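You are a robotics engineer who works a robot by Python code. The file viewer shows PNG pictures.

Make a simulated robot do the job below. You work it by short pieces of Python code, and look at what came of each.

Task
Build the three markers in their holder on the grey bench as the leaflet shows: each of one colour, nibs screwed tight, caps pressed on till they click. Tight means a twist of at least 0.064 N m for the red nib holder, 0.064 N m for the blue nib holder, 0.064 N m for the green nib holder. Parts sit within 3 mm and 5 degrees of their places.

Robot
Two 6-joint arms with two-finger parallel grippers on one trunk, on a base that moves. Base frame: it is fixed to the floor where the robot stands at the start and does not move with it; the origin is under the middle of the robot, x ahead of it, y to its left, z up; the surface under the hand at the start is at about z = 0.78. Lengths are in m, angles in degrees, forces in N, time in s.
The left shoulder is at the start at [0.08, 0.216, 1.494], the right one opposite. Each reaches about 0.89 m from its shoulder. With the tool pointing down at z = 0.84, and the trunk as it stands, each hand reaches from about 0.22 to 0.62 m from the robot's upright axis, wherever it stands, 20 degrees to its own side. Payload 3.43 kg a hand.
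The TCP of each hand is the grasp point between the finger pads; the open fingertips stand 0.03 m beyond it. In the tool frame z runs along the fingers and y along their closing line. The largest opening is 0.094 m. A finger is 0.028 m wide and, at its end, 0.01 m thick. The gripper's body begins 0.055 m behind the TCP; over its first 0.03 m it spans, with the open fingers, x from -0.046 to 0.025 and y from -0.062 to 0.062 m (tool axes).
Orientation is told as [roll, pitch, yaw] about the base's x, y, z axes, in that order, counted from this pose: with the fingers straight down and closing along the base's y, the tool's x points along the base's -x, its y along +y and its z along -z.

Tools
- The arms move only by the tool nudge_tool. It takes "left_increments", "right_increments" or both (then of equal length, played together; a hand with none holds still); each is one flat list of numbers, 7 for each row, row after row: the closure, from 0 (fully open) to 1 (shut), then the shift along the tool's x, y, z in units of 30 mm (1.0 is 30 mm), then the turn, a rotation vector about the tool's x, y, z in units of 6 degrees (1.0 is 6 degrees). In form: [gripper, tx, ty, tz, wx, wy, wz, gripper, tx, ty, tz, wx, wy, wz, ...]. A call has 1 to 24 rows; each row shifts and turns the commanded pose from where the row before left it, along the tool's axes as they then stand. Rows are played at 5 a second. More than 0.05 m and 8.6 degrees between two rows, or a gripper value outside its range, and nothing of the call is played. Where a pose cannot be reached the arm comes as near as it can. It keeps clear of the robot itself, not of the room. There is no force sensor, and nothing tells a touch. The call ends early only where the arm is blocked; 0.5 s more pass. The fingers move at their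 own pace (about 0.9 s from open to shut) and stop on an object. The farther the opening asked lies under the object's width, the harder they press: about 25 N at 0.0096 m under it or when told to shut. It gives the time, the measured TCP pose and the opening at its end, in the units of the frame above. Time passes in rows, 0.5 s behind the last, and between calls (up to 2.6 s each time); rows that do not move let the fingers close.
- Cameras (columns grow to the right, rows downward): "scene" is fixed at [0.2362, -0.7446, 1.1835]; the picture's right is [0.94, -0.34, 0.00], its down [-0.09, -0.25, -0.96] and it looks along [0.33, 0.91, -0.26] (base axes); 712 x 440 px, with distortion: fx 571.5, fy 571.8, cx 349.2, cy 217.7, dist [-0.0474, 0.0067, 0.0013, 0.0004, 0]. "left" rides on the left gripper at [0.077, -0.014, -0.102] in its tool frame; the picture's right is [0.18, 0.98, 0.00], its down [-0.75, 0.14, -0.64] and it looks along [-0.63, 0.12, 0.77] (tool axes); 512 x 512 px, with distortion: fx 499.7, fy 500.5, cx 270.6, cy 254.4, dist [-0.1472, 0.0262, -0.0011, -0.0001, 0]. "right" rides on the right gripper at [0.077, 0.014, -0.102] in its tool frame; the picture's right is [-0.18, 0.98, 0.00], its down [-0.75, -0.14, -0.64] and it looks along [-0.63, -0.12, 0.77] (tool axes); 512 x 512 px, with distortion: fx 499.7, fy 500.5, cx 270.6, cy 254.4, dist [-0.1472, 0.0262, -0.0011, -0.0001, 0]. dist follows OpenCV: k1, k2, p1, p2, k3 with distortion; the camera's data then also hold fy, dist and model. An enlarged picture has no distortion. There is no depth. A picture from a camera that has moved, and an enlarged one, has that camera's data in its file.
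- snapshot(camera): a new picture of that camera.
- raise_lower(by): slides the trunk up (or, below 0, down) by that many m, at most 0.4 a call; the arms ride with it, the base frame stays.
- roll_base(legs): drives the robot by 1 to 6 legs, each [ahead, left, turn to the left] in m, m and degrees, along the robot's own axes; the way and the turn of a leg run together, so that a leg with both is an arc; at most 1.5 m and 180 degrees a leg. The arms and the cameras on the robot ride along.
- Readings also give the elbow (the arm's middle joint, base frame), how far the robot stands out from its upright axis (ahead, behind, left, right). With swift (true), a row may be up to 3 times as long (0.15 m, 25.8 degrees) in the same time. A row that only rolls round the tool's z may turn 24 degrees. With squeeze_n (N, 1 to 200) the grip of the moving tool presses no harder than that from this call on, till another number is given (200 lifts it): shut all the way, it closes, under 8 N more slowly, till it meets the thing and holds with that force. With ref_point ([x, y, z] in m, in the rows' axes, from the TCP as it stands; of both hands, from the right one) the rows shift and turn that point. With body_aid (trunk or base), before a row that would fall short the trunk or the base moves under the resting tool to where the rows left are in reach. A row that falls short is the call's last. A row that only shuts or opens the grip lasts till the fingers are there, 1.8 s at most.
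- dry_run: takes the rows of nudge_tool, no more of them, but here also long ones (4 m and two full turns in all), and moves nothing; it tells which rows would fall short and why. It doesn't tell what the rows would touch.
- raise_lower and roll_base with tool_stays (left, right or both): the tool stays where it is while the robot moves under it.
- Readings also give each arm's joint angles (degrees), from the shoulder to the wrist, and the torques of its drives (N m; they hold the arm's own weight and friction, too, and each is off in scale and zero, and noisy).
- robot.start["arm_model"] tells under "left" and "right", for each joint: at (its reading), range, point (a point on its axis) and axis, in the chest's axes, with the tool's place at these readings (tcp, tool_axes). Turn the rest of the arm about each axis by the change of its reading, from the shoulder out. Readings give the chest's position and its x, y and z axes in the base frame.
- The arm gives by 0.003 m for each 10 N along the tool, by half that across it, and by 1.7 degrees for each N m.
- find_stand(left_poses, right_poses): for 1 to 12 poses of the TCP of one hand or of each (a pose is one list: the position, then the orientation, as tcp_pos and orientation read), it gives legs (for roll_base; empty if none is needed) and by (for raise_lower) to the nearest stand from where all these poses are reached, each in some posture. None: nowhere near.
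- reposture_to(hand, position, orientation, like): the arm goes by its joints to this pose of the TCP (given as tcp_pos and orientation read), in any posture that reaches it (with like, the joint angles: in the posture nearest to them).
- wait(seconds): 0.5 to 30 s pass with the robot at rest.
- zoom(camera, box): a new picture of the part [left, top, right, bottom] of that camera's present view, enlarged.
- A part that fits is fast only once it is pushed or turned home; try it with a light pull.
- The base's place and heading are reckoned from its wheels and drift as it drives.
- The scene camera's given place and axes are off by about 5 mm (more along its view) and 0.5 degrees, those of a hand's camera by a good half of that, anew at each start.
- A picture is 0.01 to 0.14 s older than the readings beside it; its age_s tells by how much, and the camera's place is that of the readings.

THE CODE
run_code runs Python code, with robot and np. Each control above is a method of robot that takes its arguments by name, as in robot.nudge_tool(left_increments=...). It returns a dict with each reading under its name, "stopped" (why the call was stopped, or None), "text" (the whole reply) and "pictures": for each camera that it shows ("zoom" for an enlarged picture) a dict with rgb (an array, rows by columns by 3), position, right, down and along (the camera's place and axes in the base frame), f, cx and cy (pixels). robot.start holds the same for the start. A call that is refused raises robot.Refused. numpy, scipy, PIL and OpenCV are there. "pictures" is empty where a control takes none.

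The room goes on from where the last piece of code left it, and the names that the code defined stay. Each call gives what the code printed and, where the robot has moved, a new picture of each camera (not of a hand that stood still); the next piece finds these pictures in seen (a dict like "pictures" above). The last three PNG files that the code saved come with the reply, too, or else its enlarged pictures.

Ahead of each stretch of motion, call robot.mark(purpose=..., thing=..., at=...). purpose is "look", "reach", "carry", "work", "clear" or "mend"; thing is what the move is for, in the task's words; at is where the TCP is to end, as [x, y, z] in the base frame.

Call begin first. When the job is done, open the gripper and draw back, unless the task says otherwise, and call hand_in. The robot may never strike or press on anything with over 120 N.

Request:
begin()

```text
The code runs in /workdir/runs/start0.
clock: 0.0
left_tcp_pos: [0.4149, 0.4389, 1.0108]
left_orientation: [0.0, -0.1, 0.0]
left_grip_width: 0.0941
left_joint angles: [33.5, 8.7, 0.0, 101.2, 0.0, -109.9, -33.5]
left_joint torques: [-0.36, 11.34, 0.3, 5.55, -0.07, -0.09, -0.13]
left_elbow: [0.1575, 0.2663, 1.1424]
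right_tcp_pos: [0.5784, -0.3427, 1.0859]
right_orientation: [0.0, 0.0, 0.0]
right_grip_width: 0.094
right_joint angles: [14.3, 29.1, 0.0, 84.9, 0.0, -114.0, -14.3]
right_joint torques: [1.38, 15.72, -1.55, 7.52, -0.17, -0.37, -0.32]
right_elbow: [0.2819, -0.2672, 1.1967]
trunk travel left (down, up): [-0.826, 0.014]
robot x, y, heading: [0.0011, -0.0044, -0.1]
stands out: [0.626, 0.332, 0.5, 0.405]
chest position: [0.001, 0.0003, 1.4942]
chest axes: [[1.0, 0.0, -0.0002], [0.0, 1.0, 0.0], [0.0002, 0.0, 1.0]]
at 0 s; pictures: scene, right, left
```

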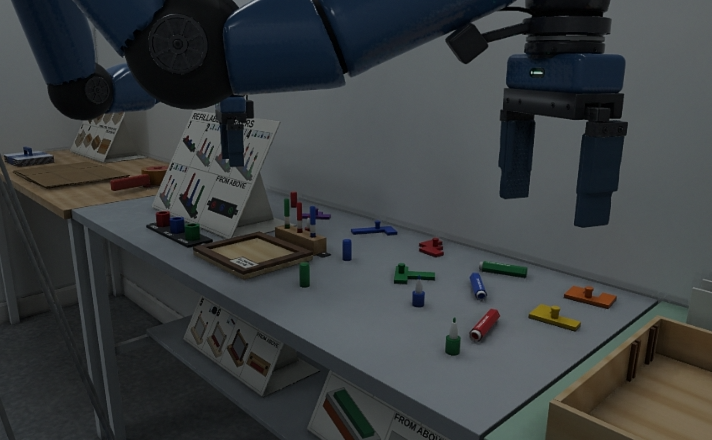

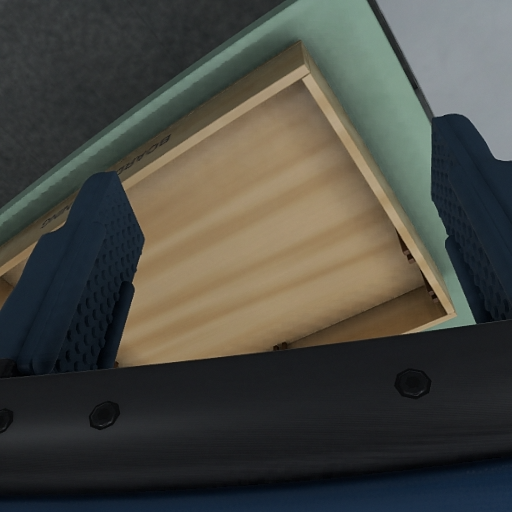

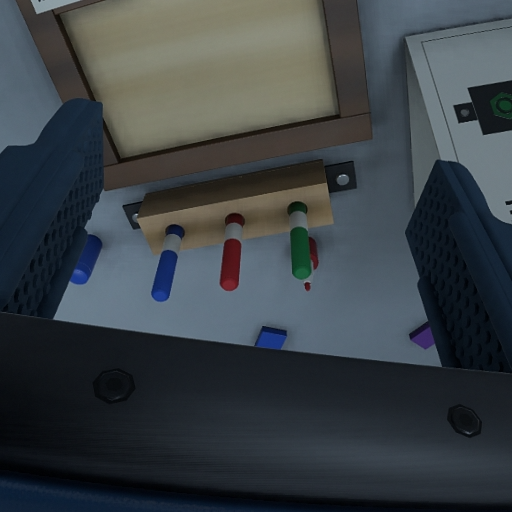

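```python
from PIL import Image
import json
def save(p,name):
    Image.fromarray(np.asarray(p['rgb']).astype(np.uint8)).save(name)
print({k:(v if k not in ('pictures','arm_model') else None) for k,v in robot.start.items()})
print(robot.start['arm_model'])
for k,p in robot.start['pictures'].items():
    print(k,{a:b for a,b in p.items() if a!='rgb'})
r=robot.zoom(camera='scene',box=[140,100,300,250]); save(r['pictures']['zoom'],'z1.png')
print({a:b for a,b in r['pictures']['zoom'].items() if a!='rgb'}, r['pictures']['zoom']['rgb'].shape)
r=robot.zoom(camera='scene',box=[260,180,400,300]); save(r['pictures']['zoom'],'z2.png')
r=robot.zoom(camera='scene',box=[380,230,560,370]); save(r['pictures']['zoom'],'z3.png')
```

```text
{'stopped': None, 'text': 'clock: 0.0\nleft_tcp_pos: [0.4149, 0.4389, 1.0108]\nleft_orientation: [0.0, -0.1, 0.0]\nleft_grip_width: 0.0941\nleft_joint angles: [33.5, 8.7, 0.0, 101.2, 0.0, -109.9, -33.5]\nleft_joint torques: [-0.36, 11.34, 0.3, 5.55, -0.07, -0.09, -0.13]\nleft_elbow: [0.1575, 0.2663, 1.1424]\nright_tcp_pos: [0.5784, -0.3427, 1.0859]\nright_orientation: [0.0, 0.0, 0.0]\nright_grip_width: 0.094\nright_joint angles: [14.3, 29.1, 0.0, 84.9, 0.0, -114.0, -14.3]\nright_joint torques: [1.38, 15.72, -1.55, 7.52, -0.17, -0.37, -0.32]\nright_elbow: [0.2819, -0.2672, 1.1967]\ntrunk travel left (down, up): [-0.826, 0.014]\nrobot x, y, heading: [0.0011, -0.0044, -0.1]\nstands out: [0.626, 0.332, 0.5, 0.405]\nchest position: [0.001, 0.0003, 1.4942]\nchest axes: [[1.0, 0.0, -0.0002], [0.0, 1.0, 0.0], [0.0002, 0.0, 1.0]]', 'clock': 0.0, 'left_tcp_pos': [0.4149, 0.4389, 1.0108], 'left_orientation': [0.0, -0.1, 0.0], 'left_grip_width': 0.0941, 'left_joint angles': [33.5, 8.7, 0.0, 101.2, 0.0, -109.9, -33.5], 'left_joint torques': [-0.36, 11.34, 0.3, 5.55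, -0.07, -0.09, -0.13], 'left_elbow': [0.1575, 0.2663, 1.1424], 'right_tcp_pos': [0.5784, -0.3427, 1.0859], 'right_orientation': [0.0, 0.0, 0.0], 'right_grip_width': 0.094, 'right_joint angles': [14.3, 29.1, 0.0, 84.9, 0.0, -114.0, -14.3], 'right_joint torques': [1.38, 15.72, -1.55, 7.52, -0.17, -0.37, -0.32], 'right_elbow': [0.2819, -0.2672, 1.1967], 'trunk travel left (down, up)': [-0.826, 0.014], 'robot x, y, heading': [0.0011, -0.0044, -0.1], 'stands out': [0.626, 0.332, 0.5, 0.405], 'chest position': [0.001, 0.0003, 1.4942], 'chest axes': [[1.0, 0.0, -0.0002], [0.0, 1.0, 0.0], [0.0002, 0.0, 1.0]], 'pictures': None, 'arm_model': None}
{'left': {'at': [33.51, 8.69, 0.0, 101.24, 0.0, -109.93, -33.51], 'range': [[-107.0, 107.0], [-66.0, 124.0], [0.0, 0.0], [2.0, 147.0], [-164.0, 164.0], [-115.0, 115.0], [-172.0, 172.0]], 'point': [[0.0796, 0.2156, 0.1021], [0.0796, 0.2156, 0.0002], [0.0934, 0.2247, -0.1072], [0.1559, 0.266, -0.3524], [0.2461, 0.3257, -0.3526], [0.4153, 0.4378, -0.279], [0.4153, 0.4378, -0.349]], 'axis': [[-0.0002, 0.0, 1.0], [0.5521, -0.8338, 0.0001], [0.0, 0.0, 0.0], [0.5521, -0.8338, 0.0001], [-0.7838, -0.519, -0.341], [0.5521, -0.8338, 0.0001], [-0.0001, 0.0, 1.0]], 'slides': [False, False, False, False, False, False, False], 'tcp': [0.4153, 0.4378, -0.484], 'tool_axes': [[-1.0, -0.0001, -0.0001], [-0.0001, 1.0, 0.0], [0.0001, 0.0, -1.0]]}, 'right': {'at': [14.33, 29.12, 0.0, 84.87, 0.0, -113.99, -14.32], 'range': [[-107.0, 107.0], [-66.0, 124.0], [0.0, 0.0], [2.0, 147.0], [-164.0, 164.0], [-115.0, 115.0], [-172.0, 172.0]], 'point': [[0.0796, -0.2157, 0.1021], [0.0796, -0.2157, 0.0002], [0.1309, -0.2287, -0.0948], [0.2819, -0.2673, -0.2984], [0.3865, -0.294, -0.2908], [0.5776, -0.3428, -0.203], [0.5776, -0.3428, -0.273]], 'axis': [[0.0002, 0.0, -1.0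], [-0.2474, -0.9689, -0.0001], [0.0, 0.0, 0.0], [-0.2474, -0.9689, -0.0001], [0.8851, -0.2261, 0.4067], [-0.2475, -0.9689, 0.0], [0.0002, 0.0, -1.0]], 'slides': [False, False, False, False, False, False, False], 'tcp': [0.5776, -0.3428, -0.408], 'tool_axes': [[-1.0, 0.0001, -0.0002], [0.0001, 1.0, 0.0], [0.0002, 0.0, -1.0]]}}
scene {'position': array([ 0.2362, -0.7446,  1.1835]), 'right': array([ 0.9393, -0.3432,  0.    ]), 'down': array([-0.0908, -0.2485, -0.9644]), 'along': array([ 0.331 ,  0.9058, -0.2646]), 'f': 571.5, 'cx': 349.2, 'cy': 217.7, 'fy': 571.8, 'dist': array([-0.0474,  0.0067,  0.0013,  0.0004,  0.    ]), 'model': 'radial', 'age_s': 0.053}
right {'position': array([ 0.5012, -0.3276,  1.1878]), 'right': array([ 1.848e-01,  9.828e-01, -7.000e-04]), 'down': array([ 0.7542, -0.1413,  0.6413]), 'along': array([ 0.6301, -0.1191, -0.7673]), 'f': 499.7, 'cx': 270.6, 'cy': 254.4, 'fy': 500.5, 'dist': array([-1.472e-01,  2.620e-02, -1.100e-03, -1.000e-04,  0.000e+00]), 'model': 'radial', 'age_s': 0.048}
left {'position': array([0.3385, 0.4229, 1.1108]), 'right': array([-1.847e-01,  9.828e-01, -7.000e-04]), 'down': array([0.7524, 0.1418, 0.6432]), 'along': array([ 0.6323,  0.1183, -0.7657]), 'f': 499.7, 'cx': 270.6, 'cy': 254.4, 'fy': 500.5, 'dist': array([-1.472e-01,  2.620e-02, -1.100e-03, -1.000e-04,  0.000e+00]), 'model': 'radial', 'age_s': 0.047}
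{'position': array([ 0.2362, -0.7446,  1.1835]), 'right': array([ 0.9393, -0.3432,  0.    ]), 'down': array([-0.0908, -0.2485, -0.9644]), 'along': array([ 0.331 ,  0.9058, -0.2646]), 'f': 1672.2, 'cx': 736.8, 'cy': 347.6, 'age_s': 0.053} (443, 712, 3)
at 0 s; pictures: z1.png, z2.png, z3.png
```

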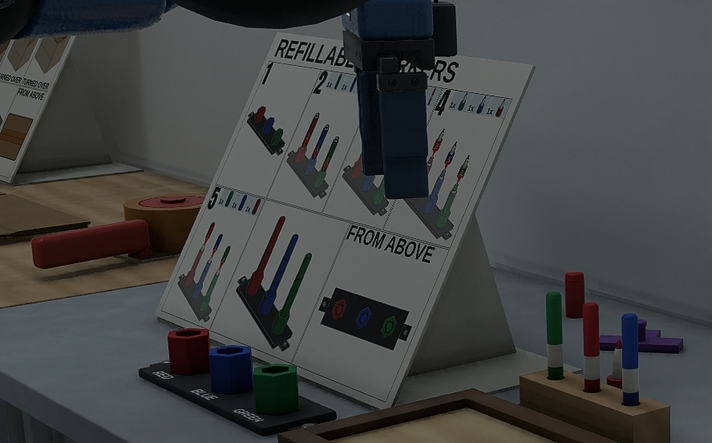

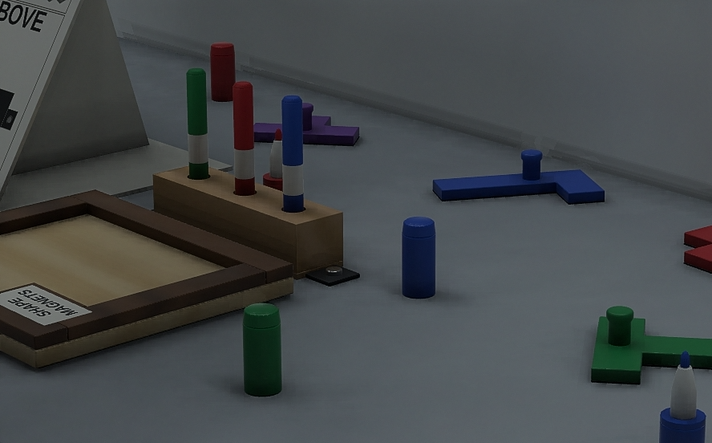

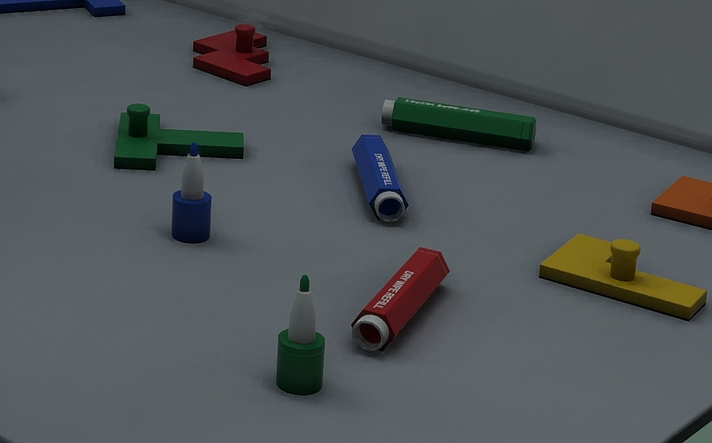

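```python
def bright(rgb,g=0.6,k=1.3):
    a=np.asarray(rgb).astype(float)/255
    return (np.clip((a*k)**g,0,1)*255).astype(np.uint8)
def zs(cam,box,name,g=0.7,k=1.6,scale=1):
    r=robot.zoom(camera=cam,box=box); p=r['pictures']['zoom']
    im=Image.fromarray(bright(p['rgb'],g,k))
    if scale!=1: im=im.resize((int(im.width*scale),int(im.height*scale)),Image.LANCZOS)
    im.save(name); return p
p=zs('scene',[175,108,285,178],'z1.png',scale=1.6)
p=zs('scene',[150,155,260,235],'z2.png',scale=1.6)
p=zs('scene',[135,195,235,255],'z3.png',scale=1.6)
```

```text
at 0 s; pictures: z1.png, z2.png, z3.png
```

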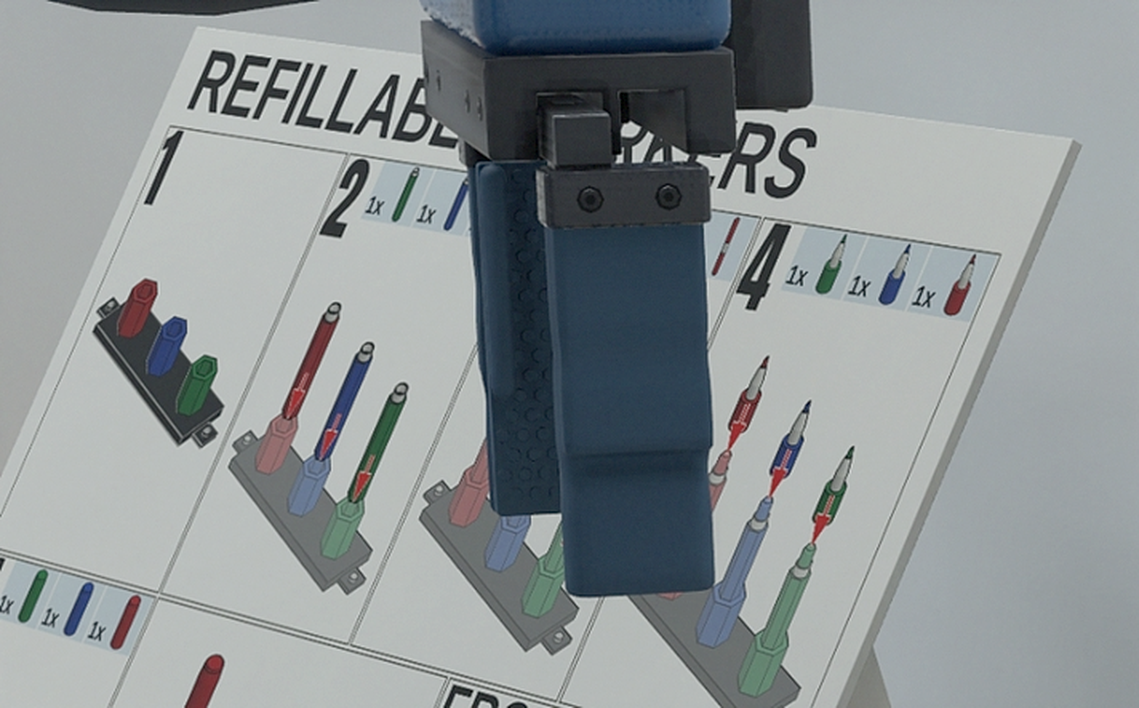

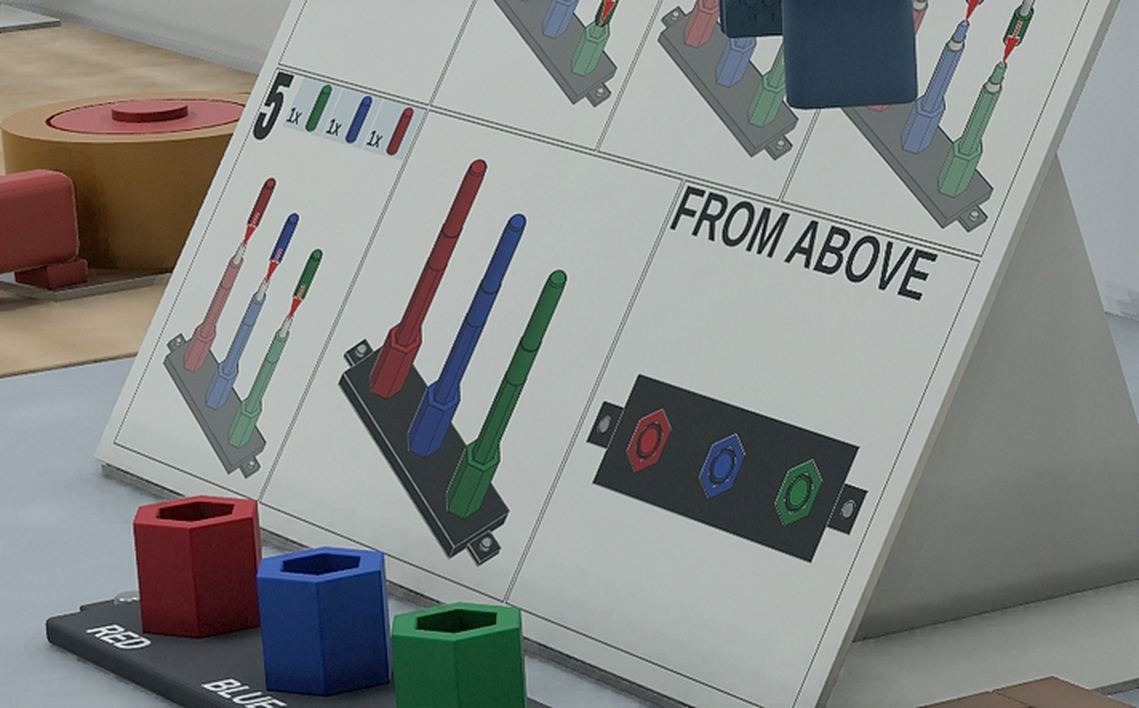

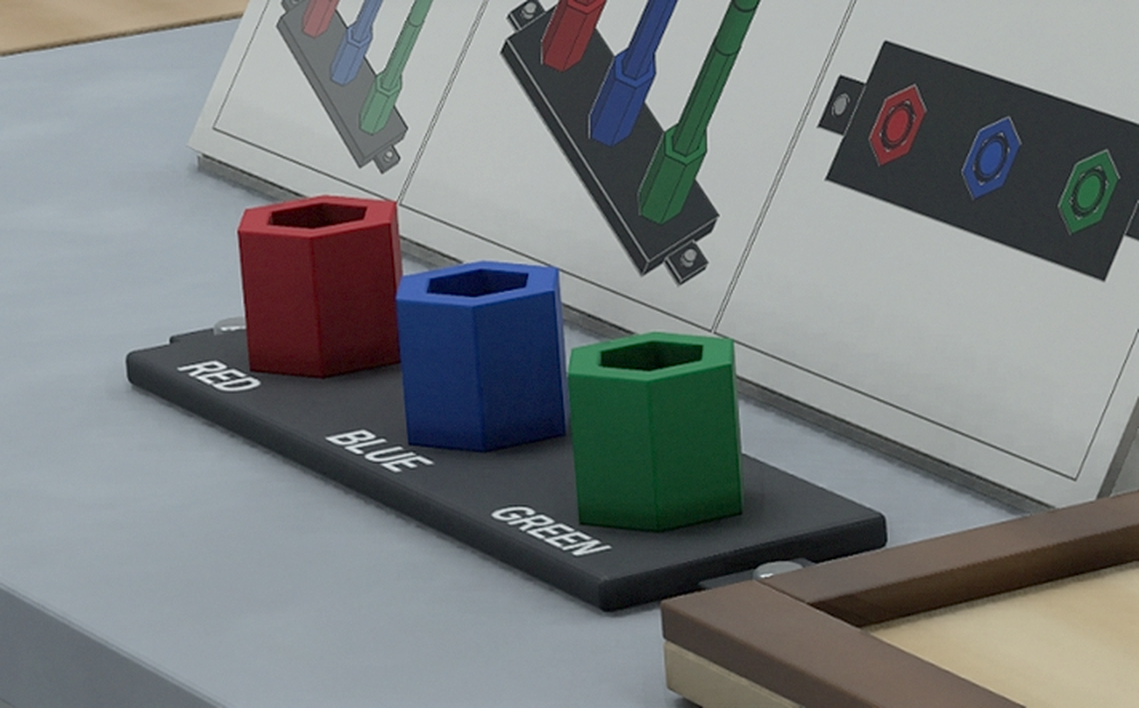

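```python
import cv2
from scipy.spatial.transform import Rotation as Rot
np.set_printoptions(precision=4,suppress=True,linewidth=160)
def ray(p,u,v):
    f=p['f']; fy=p.get('fy',f)
    if 'dist' in p and p['dist'] is not None:
        K=np.array([[f,0,p['cx']],[0,fy,p['cy']],[0,0,1.]])
        x,y=cv2.undistortPointsIter(np.array([[[u,v]]],float),K,np.array(p['dist'],float),None,None,(3,50,1e-9))[0,0]
    else:
        x=(u-p['cx'])/f; y=(v-p['cy'])/fy
    d=np.array(p['right'])*x+np.array(p['down'])*y+np.array(p['along'])
    return np.array(p['position'],float),d/np.linalg.norm(d)
def onz(p,u,v,z):
    o,d=ray(p,u,v); return o+d*(z-o[2])/d[2]
def proj(p,X):
    X=np.atleast_2d(X)-np.array(p['position'])
    x=X@np.array(p['right']); y=X@np.array(p['down']); z=X@np.array(p['along'])
    x=x/z;y=y/z
    if 'dist' in p and p['dist'] is not None:
        k1,k2,p1,p2,k3=p['dist']; r2=x*x+y*y; s=1+k1*r2+k2*r2*r2+k3*r2**3
        x,y=x*s+2*p1*x*y+p2*(r2+2*x*x), y*s+p1*(r2+2*y*y)+2*p2*x*y
    return np.c_[x*p['f']+p['cx'],y*p.get('fy',p['f'])+p['cy']]
def tri(rays):
    A=np.zeros((3,3));b=np.zeros(3)
    for o,d in rays:
        M=np.eye(3)-np.outer(d,d);A+=M;b+=M@o
    X=np.linalg.solve(A,b)
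    return X,[np.linalg.norm((np.eye(3)-np.outer(d,d))@(X-o)) for o,d in rays]
S=robot.start['pictures']['scene']; L0=robot.start['pictures']['left']; R0=robot.start['pictures']['right']
pts={'sock red':(163,227),'sock blue':(177,233),'sock green':(193,240),'cap green':(305,286),'cap blue':(347,260),'cap red':(294,207),
'nib blue':(418,304),'nib green':(453,352),'bar red a':(476,339),'bar red b':(493,316),'bar blue a':(480,298),'bar blue b':(476,279),'bar green a':(480,268),'bar green b':(526,276),
'corner near':(481,438),'corner far right':(659,299),'corner left':(72,209),'leaf L':(152,207),'leaf R':(228,237),'frame1':(194,252),'frame2':(247,279),'frame3':(314,258)}
for k,(u,v) in pts.items(): print(k,onz(S,u,v,0.78))
print('refill tops')
for a,b in [((287,199),(301,271)),((299,203),(230,283)),((313,207),(160,294))]:
    print(tri([ray(S,*a),ray(L0,*b)]))
Image.fromarray(bright(S['rgb'])).resize((1424,880),Image.LANCZOS).save('s.png')
pl=zs('left',[60,140,380,330],'z2.png',scale=1.6)
pl2=zs('left',[390,0,512,180],'z3.png',scale=1.2)
```

```text
sock red [0.2677 0.7157 0.78  ]
sock blue [0.2977 0.6491 0.78  ]
sock green [0.3293 0.5774 0.78  ]
cap green [0.499  0.2143 0.78  ]
cap blue [0.6214 0.3229 0.78  ]
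cap red [0.6322 0.7998 0.78  ]
nib blue [0.6596 0.0686 0.78  ]
nib green [ 0.6307 -0.1007  0.78  ]
bar red a [ 0.6835 -0.0777  0.78  ]
bar red b [ 0.7536 -0.0177  0.78  ]
bar blue a [0.7742 0.0537 0.78  ]
bar blue b [0.8172 0.1352 0.78  ]
bar green a [0.8578 0.1848 0.78  ]
bar green b [0.9178 0.1149 0.78  ]
corner near [ 0.5608 -0.2839  0.78  ]
corner far right [ 1.0709 -0.0627  0.78  ]
corner left [0.0283 0.9993 0.78  ]
leaf L [0.2471 0.9423 0.78  ]
leaf R [0.4104 0.573  0.78  ]
frame1 [0.3231 0.4868 0.78  ]
frame2 [0.4038 0.2864 0.78  ]
frame3 [0.5598 0.3588 0.78  ]
refill tops
(array([0.5344, 0.4785, 0.8843]), [np.float64(0.0005180611017093934), np.float64(0.0005180611017094174)])
(array([0.5517, 0.4373, 0.8837]), [np.float64(0.0013728592731986804), np.float64(0.0013728592731985833)])
(array([0.5708, 0.3944, 0.8831]), [np.float64(0.0011373607940981473), np.float64(0.0011373607940981408)])
at 0 s; pictures: s.png, z2.png, z3.png
```

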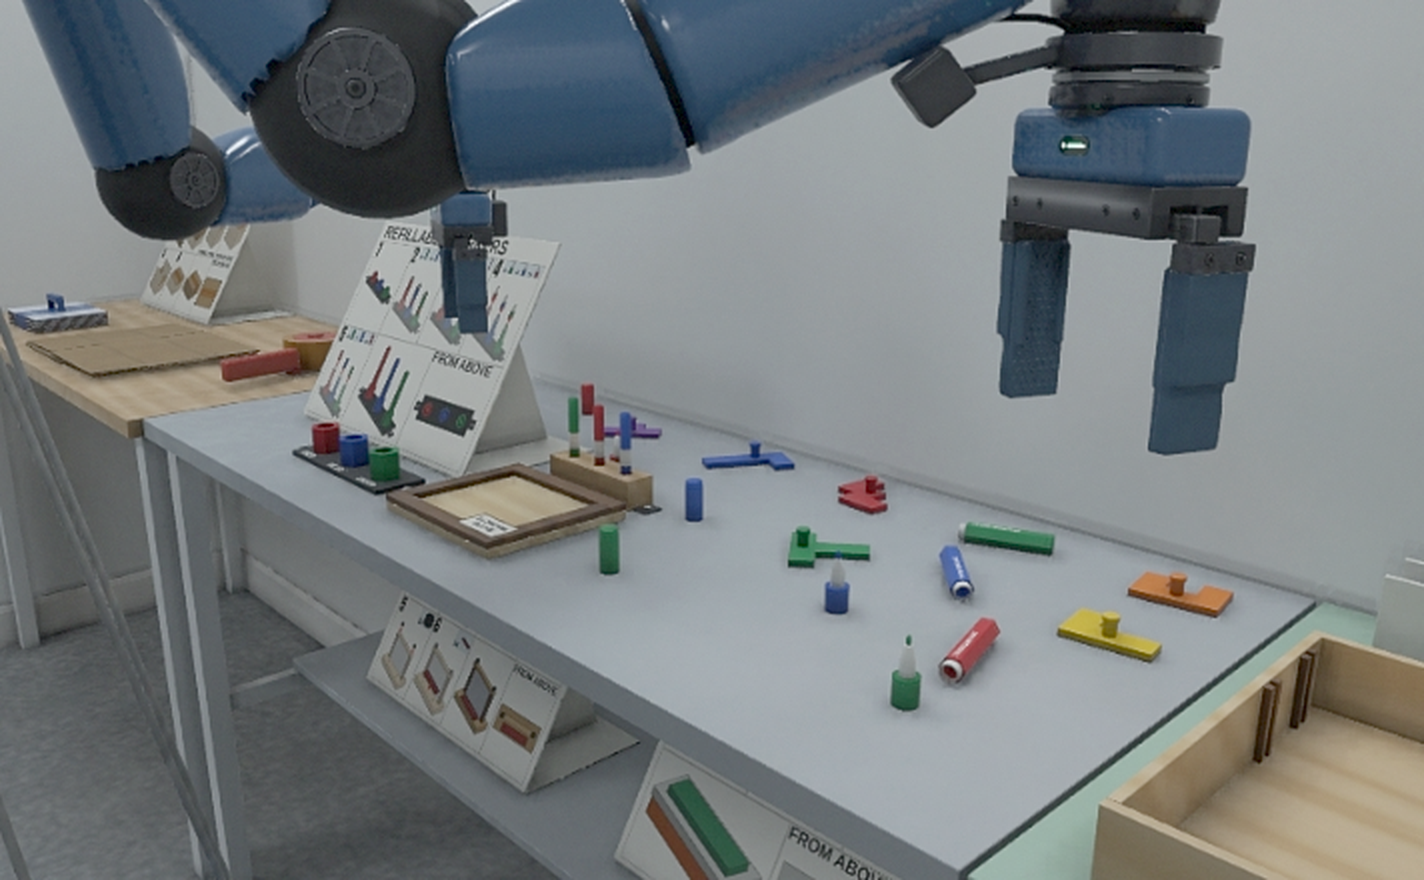

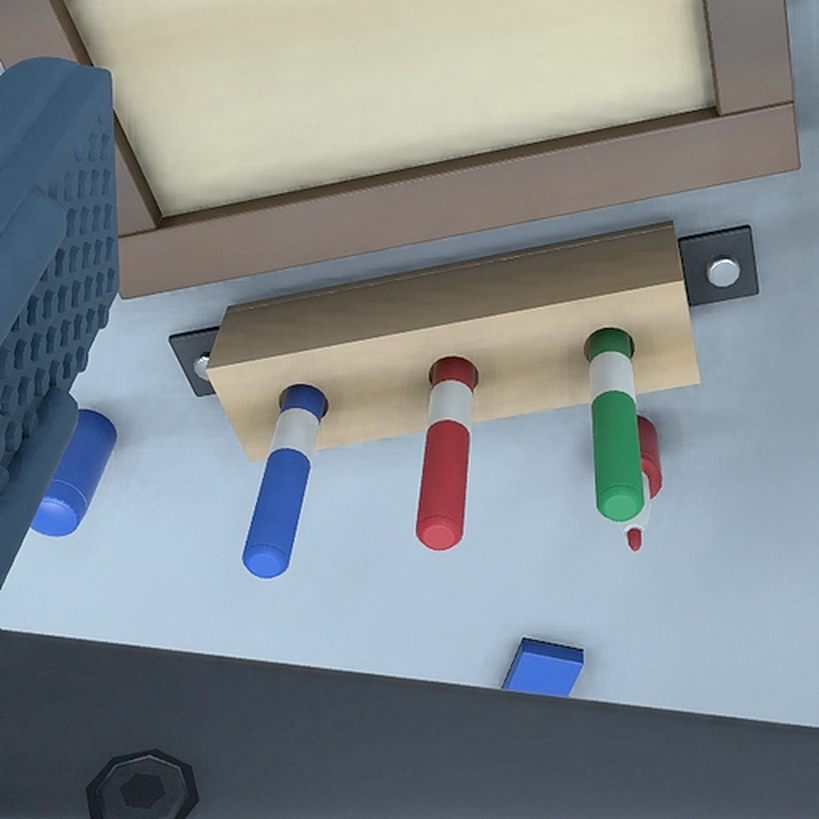

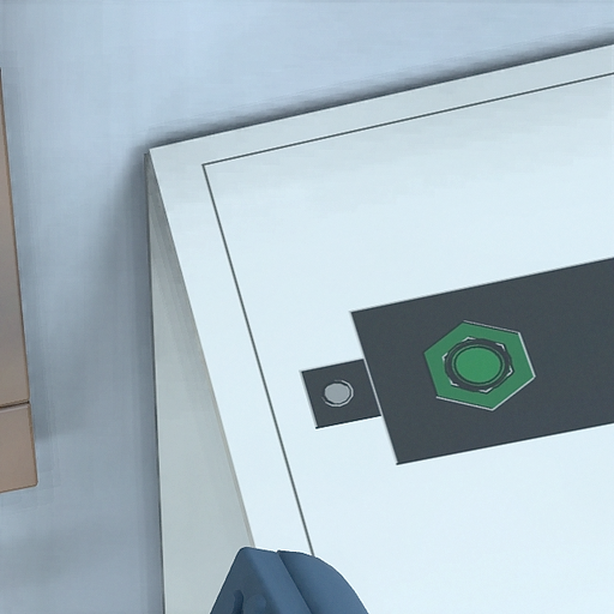

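```python
p=zs('scene',[0,150,200,440],'z1.png',scale=1.6)
pb=zs('scene',[440,250,545,360],'z2.png',scale=2)
pb2=zs('scene',[430,295,520,362],'z3.png',scale=1.6)
print(pb['rgb'].shape,pb['f'],pb2['f'])
```

```text
(443, 712, 3) 2282.2 3736.4
at 0 s; pictures: z1.png, z2.png, z3.png
```

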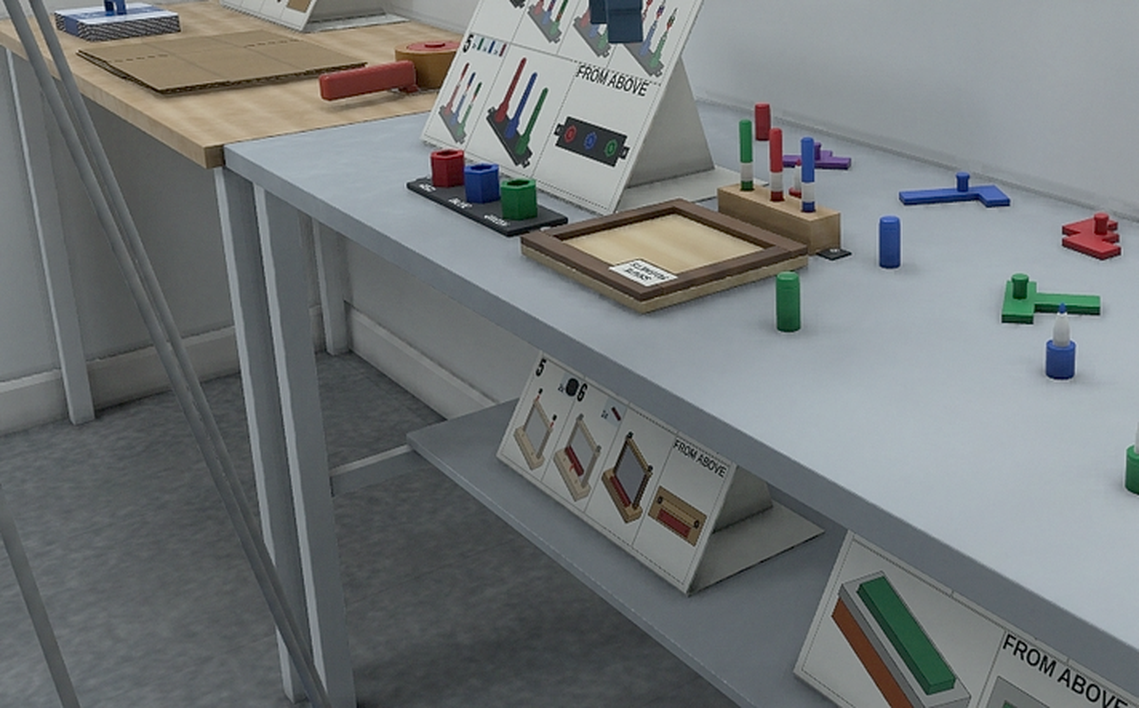

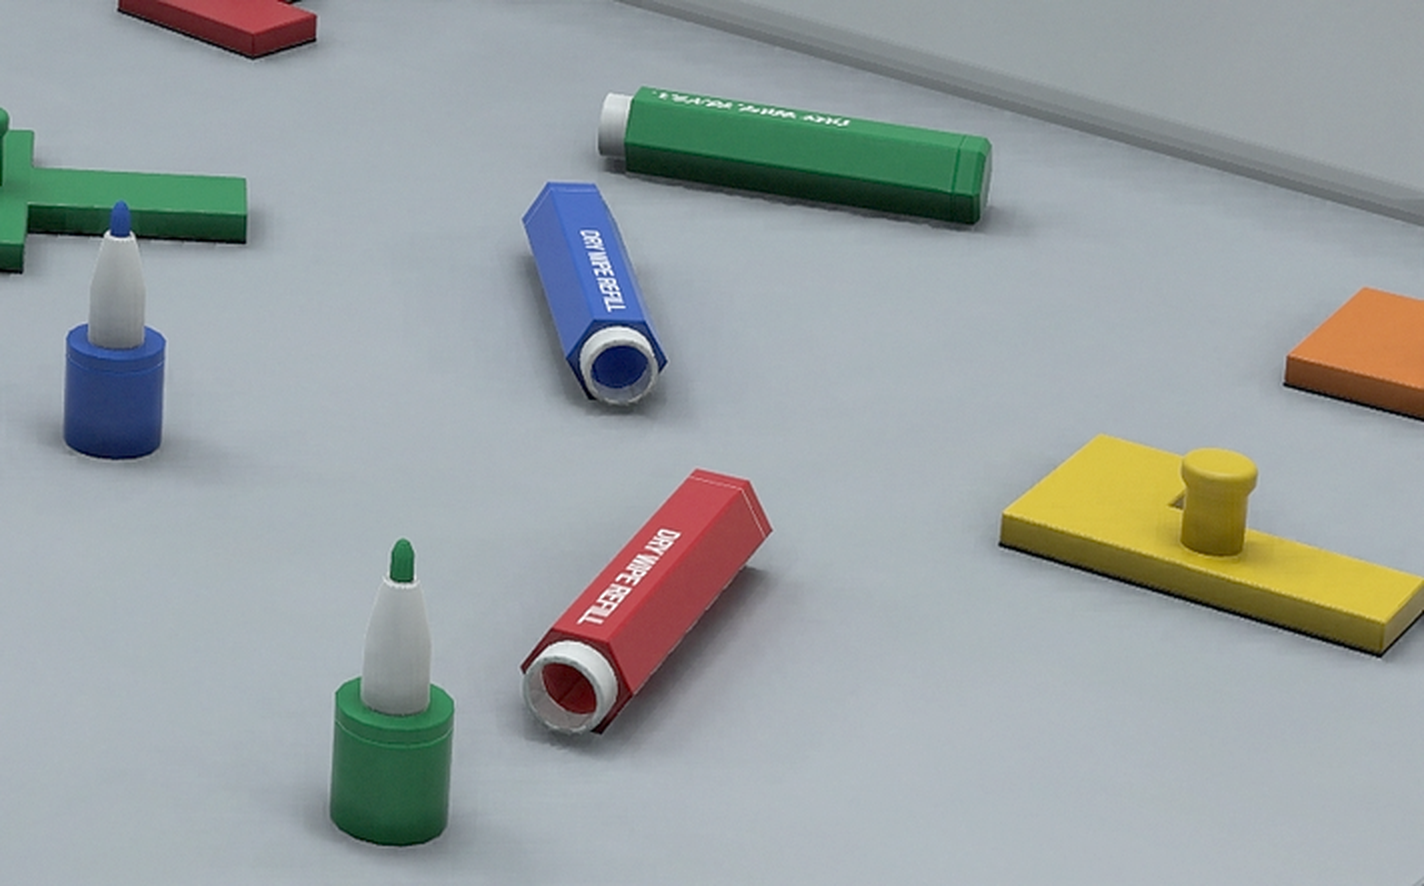

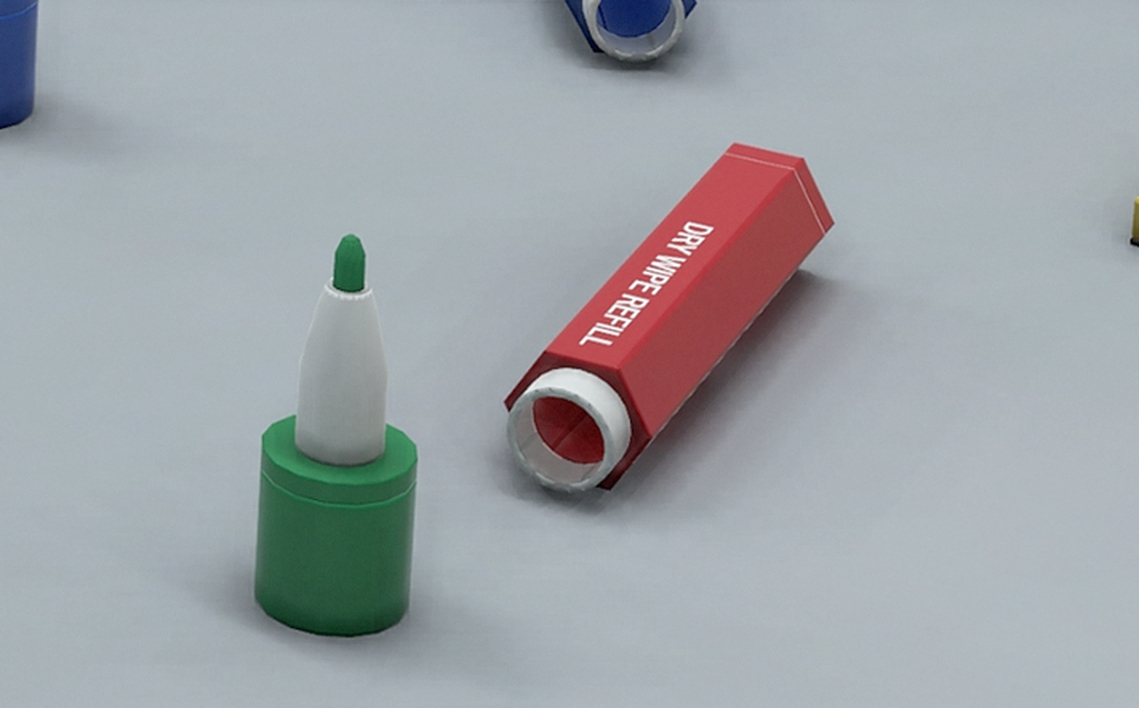

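```python
p=zs('scene',[0,0,200,220],'z1.png',scale=1.6)
p=zs('scene',[0,300,150,440],'z2.png',scale=1.6)
for (u,v) in [(0,165),(55,305),(108,440),(0,385),(15,440)]:
    o,d=ray(S,u,v)
    print((u,v),[ (o+d*(y-o[1])/d[1]).round(3).tolist() for y in (-0.3,-0.15,0,0.15,0.3,0.6)], onz(S,u,v,0).round(2) )
```

```text
(0, 165) [[0.141, -0.3, 1.116], [0.109, -0.15, 1.093], [0.076, 0.0, 1.07], [0.044, 0.15, 1.048], [0.012, 0.3, 1.025], [-0.052, 0.6, 0.979]] [-1.44  7.05  0.  ]
(55, 305) [[0.163, -0.3, 1.008], [0.138, -0.15, 0.949], [0.113, 0.0, 0.889], [0.088, 0.15, 0.83], [0.063, 0.3, 0.771], [0.014, 0.6, 0.652]] [-0.26  2.25  0.  ]
(108, 440) [[0.186, -0.3, 0.883], [0.169, -0.15, 0.782], [0.153, 0.0, 0.681], [0.136, 0.15, 0.58], [0.119, 0.3, 0.478], [0.085, 0.6, 0.276]] [0.04 1.01 0.  ]
(0, 385) [[0.116, -0.3, 0.949], [0.076, -0.15, 0.87], [0.035, 0.0, 0.79], [-0.005, 0.15, 0.711], [-0.046, 0.3, 0.632], [-0.127, 0.6, 0.474]] [-0.37  1.5   0.  ]
(15, 440) [[0.119, -0.3, 0.899], [0.079, -0.15, 0.803], [0.04, 0.0, 0.707], [0.0, 0.15, 0.612], [-0.039, 0.3, 0.516], [-0.118, 0.6, 0.324]] [-0.25  1.11  0.  ]
at 0 s; pictures: z1.png, z2.png
```

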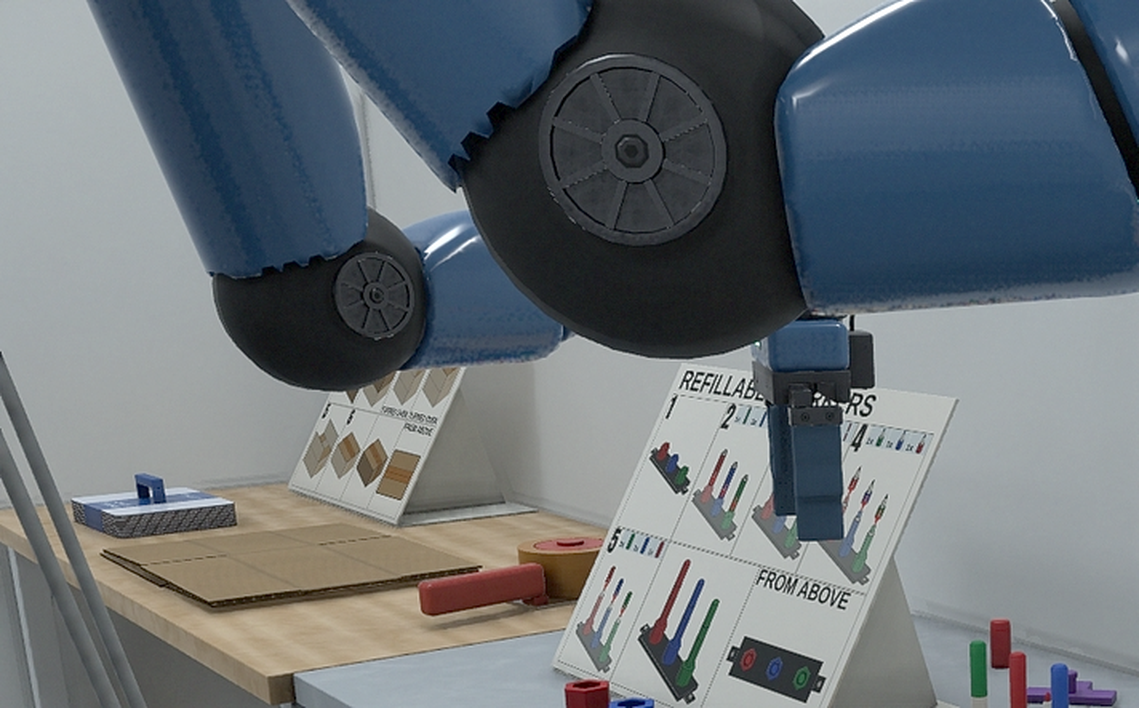

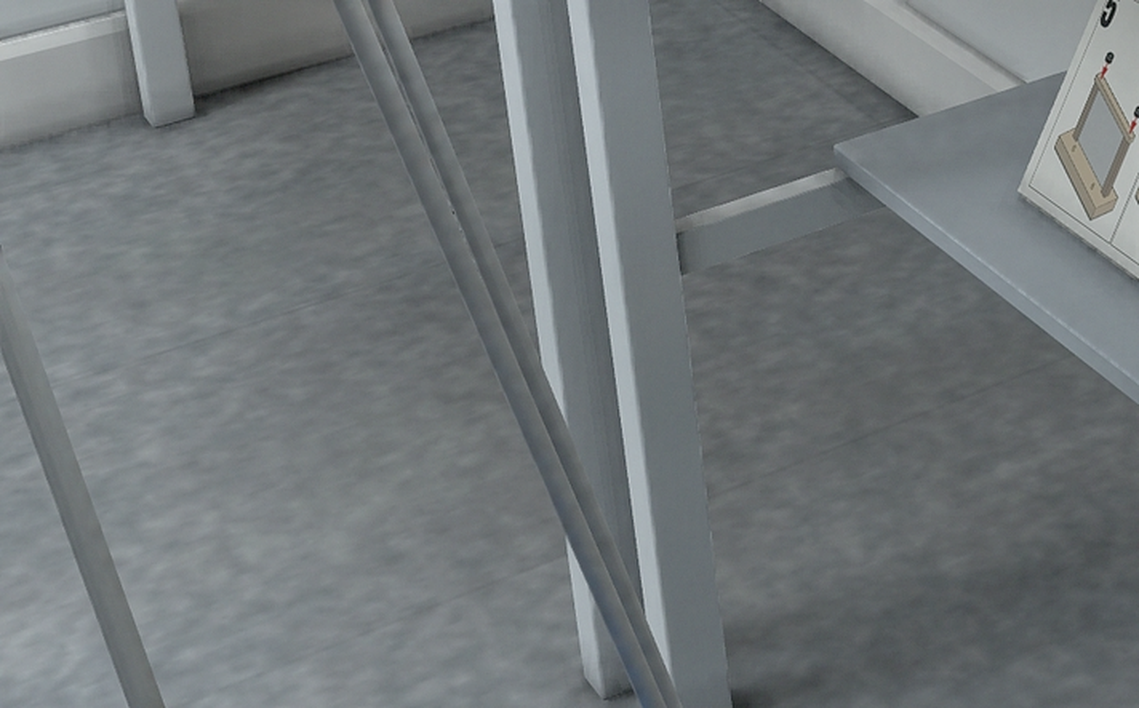

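```python
def zz(cam,box,name,scale=2,g=0.7,k=1.6,grid=True):
    r=robot.zoom(camera=cam,box=[int(round(b)) for b in box]); p=r['pictures']['zoom']
    show(p,name,scale,g,k,grid); return p
from PIL import ImageDraw
def show(p,name,scale=2,g=0.7,k=1.6,grid=True,lines=(),pts=()):
    im=Image.fromarray(bright(p['rgb'],g,k)); W,H=im.size
    im=im.resize((int(W*scale),int(H*scale)),Image.BICUBIC); d=ImageDraw.Draw(im)
    if grid:
        for x in range(0,W,50): d.line([((x+.5)*scale,0),((x+.5)*scale,8)],fill=(255,255,0)); d.text(((x+.5)*scale+2,8),str(x),fill=(255,255,0))
        for y in range(0,H,50): d.line([(0,(y+.5)*scale),(8,(y+.5)*scale)],fill=(255,255,0)); d.text((10,(y+.5)*scale-4),str(y),fill=(255,255,0))
    for Ln in lines:
        q=(proj(p,Ln)+.5)*scale; d.line([tuple(a) for a in q],fill=(255,255,0),width=1)
    for X in pts:
        q=(proj(p,X)[0]+.5)*scale; d.ellipse([q[0]-2,q[1]-2,q[0]+2,q[1]+2],outline=(255,0,255))
    im.save(name)
Zh=zz('scene',[140,200,220,250],'z1.png')
Zr=zz('scene',[265,188,365,268],'z2.png')
Zl=zz('left',[60,140,380,330],'z3.png')
print(Zh['f'],Zr['f'],Zl['f'],Zl['rgb'].shape)
```

```text
5016.3 3161.0 777.6 (512, 512, 3)
at 0 s; pictures: z1.png, z2.png, z3.png
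```

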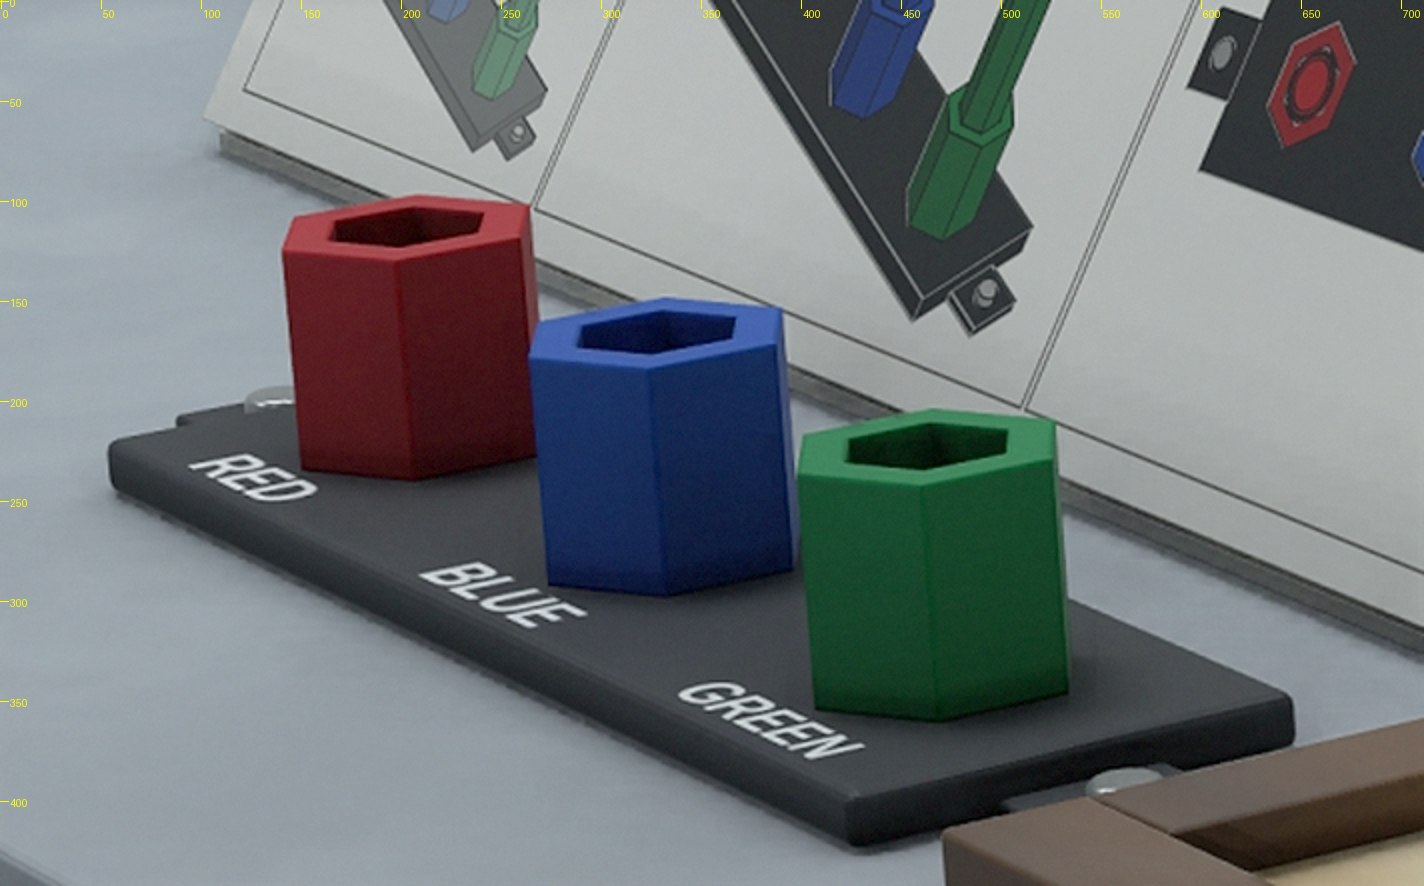

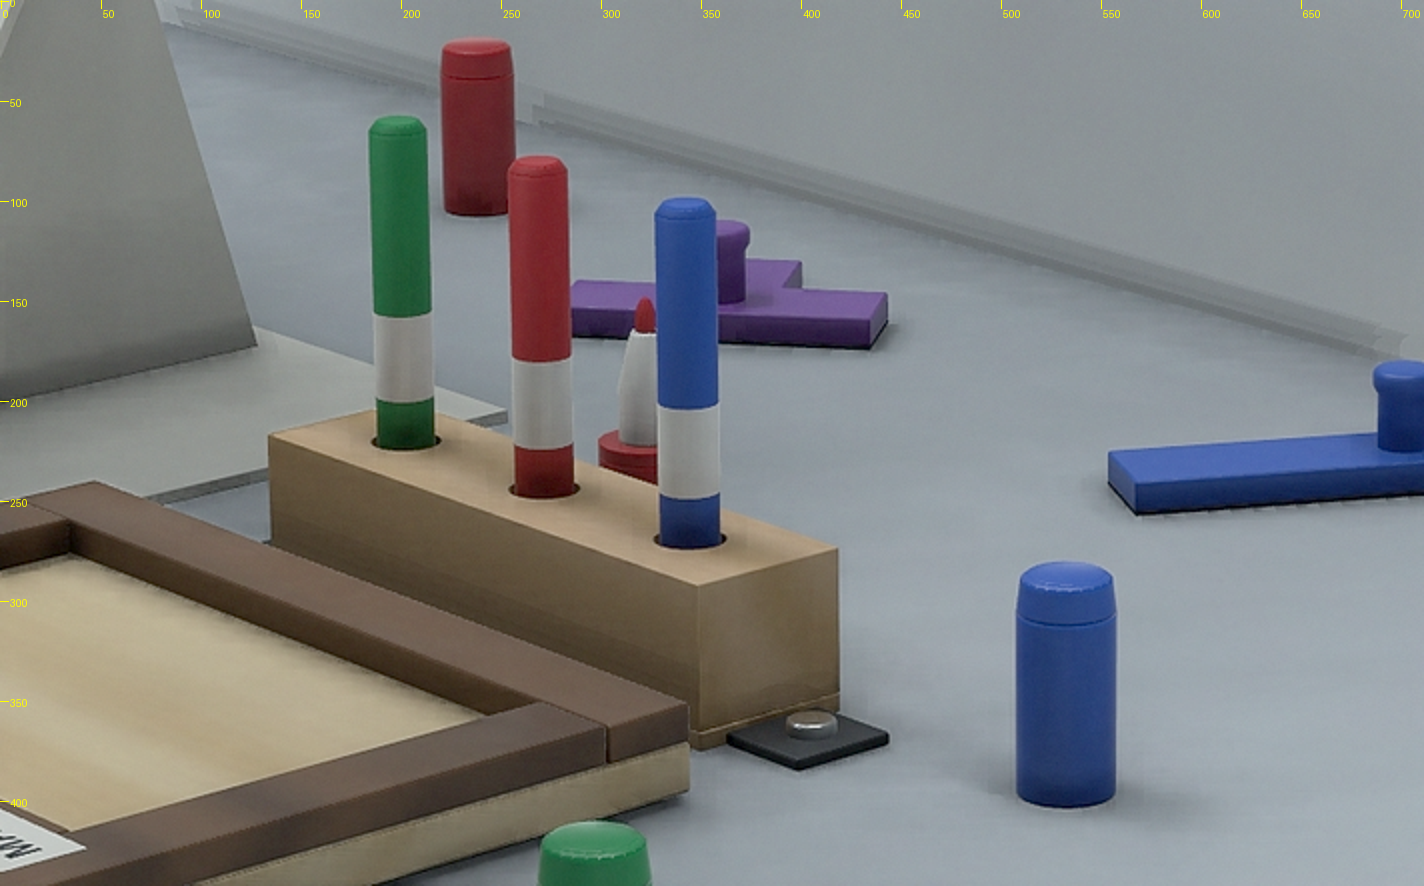

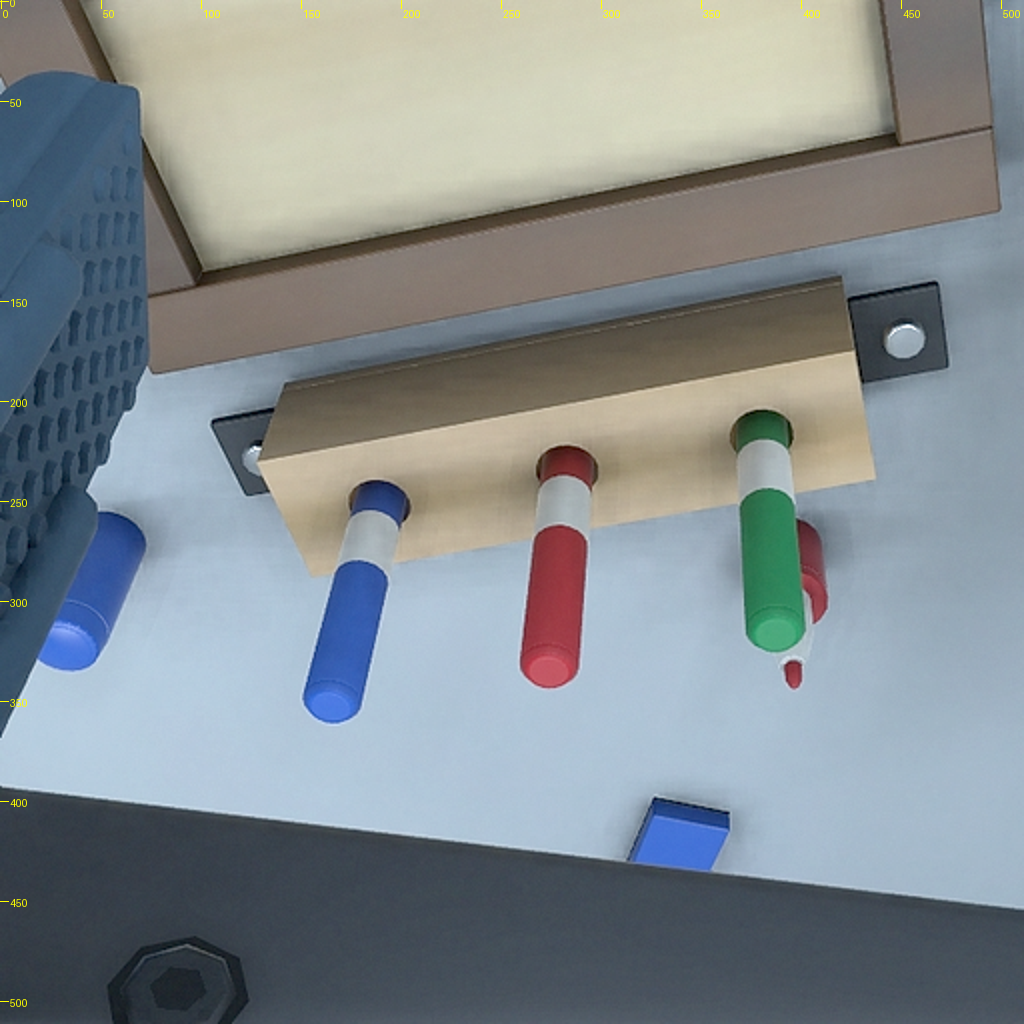

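```python
def rd(p,u,v,s=2): return ray(p,u/s-.5,v/s-.5)
def oz(p,u,v,z,s=2): return onz(p,u/s-.5,v/s-.5,z)
M={'rackFL':((268,435),(855,351)),'rackFR':((697,585),(259,461)),'rackBR':((838,548),(312,577)),'tabFR':((799,764),(213,421)),'tabBR':((888,736),(247,495)),
'frameBL':((97,481),(1000,209)),'frameBR':((688,703),(152,373)),'rednib':((646,298),(794,684)),'refG':((398,120),(775,632)),'refR':((538,160),(549,667)),'refB':((686,202),(333,702)),
'capB':((1066,570),(68,645)),'mag1':((1108,451),(730,829)),'mag2':((1135,483),(652,814)),'mag2b':((1137,514),(654,798)),'holeG':((406,441),(762,434)),'holeR':((544,489),(567,470)),'holeB':((690,540),(380,504))}
for k,(a,b) in M.items():
    X,e=tri([rd(Zr,*a),rd(Zl,*b)]); print(k,X,round(e[0]*2000,1))
```

```text
rackFL [0.5087 0.4943 0.8169] 3.3
rackFR [0.5629 0.3661 0.8169] 3.5
rackBR [0.5957 0.3795 0.8172] 3.9
tabFR [0.5774 0.3483 0.7848] 3.4
tabBR [0.5985 0.3571 0.7854] 4.2
frameBL [0.4772 0.5194 0.8027] 2.4
frameBR [0.5528 0.3386 0.803 ] 3.5
rednib [0.5912 0.4987 0.8375] 2.5
refG [0.5339 0.4786 0.8853] 2.4
refR [0.5517 0.4366 0.885 ] 2.1
refB [0.5698 0.3948 0.8848] 2.1
capB [0.6218 0.3222 0.8264] 2.6
mag1 [0.6982 0.5064 0.7912] 3.3
mag2 [0.6954 0.4814 0.7914] 3.6
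mag2b [0.6961 0.4821 0.7841] 3.6
holeG [0.534  0.4789 0.8173] 3.0
holeR [0.552  0.4366 0.8173] 3.5
holeB [0.5701 0.3945 0.8171] 3.8
at 0 s; pictures: none, as the robot has not moved
```

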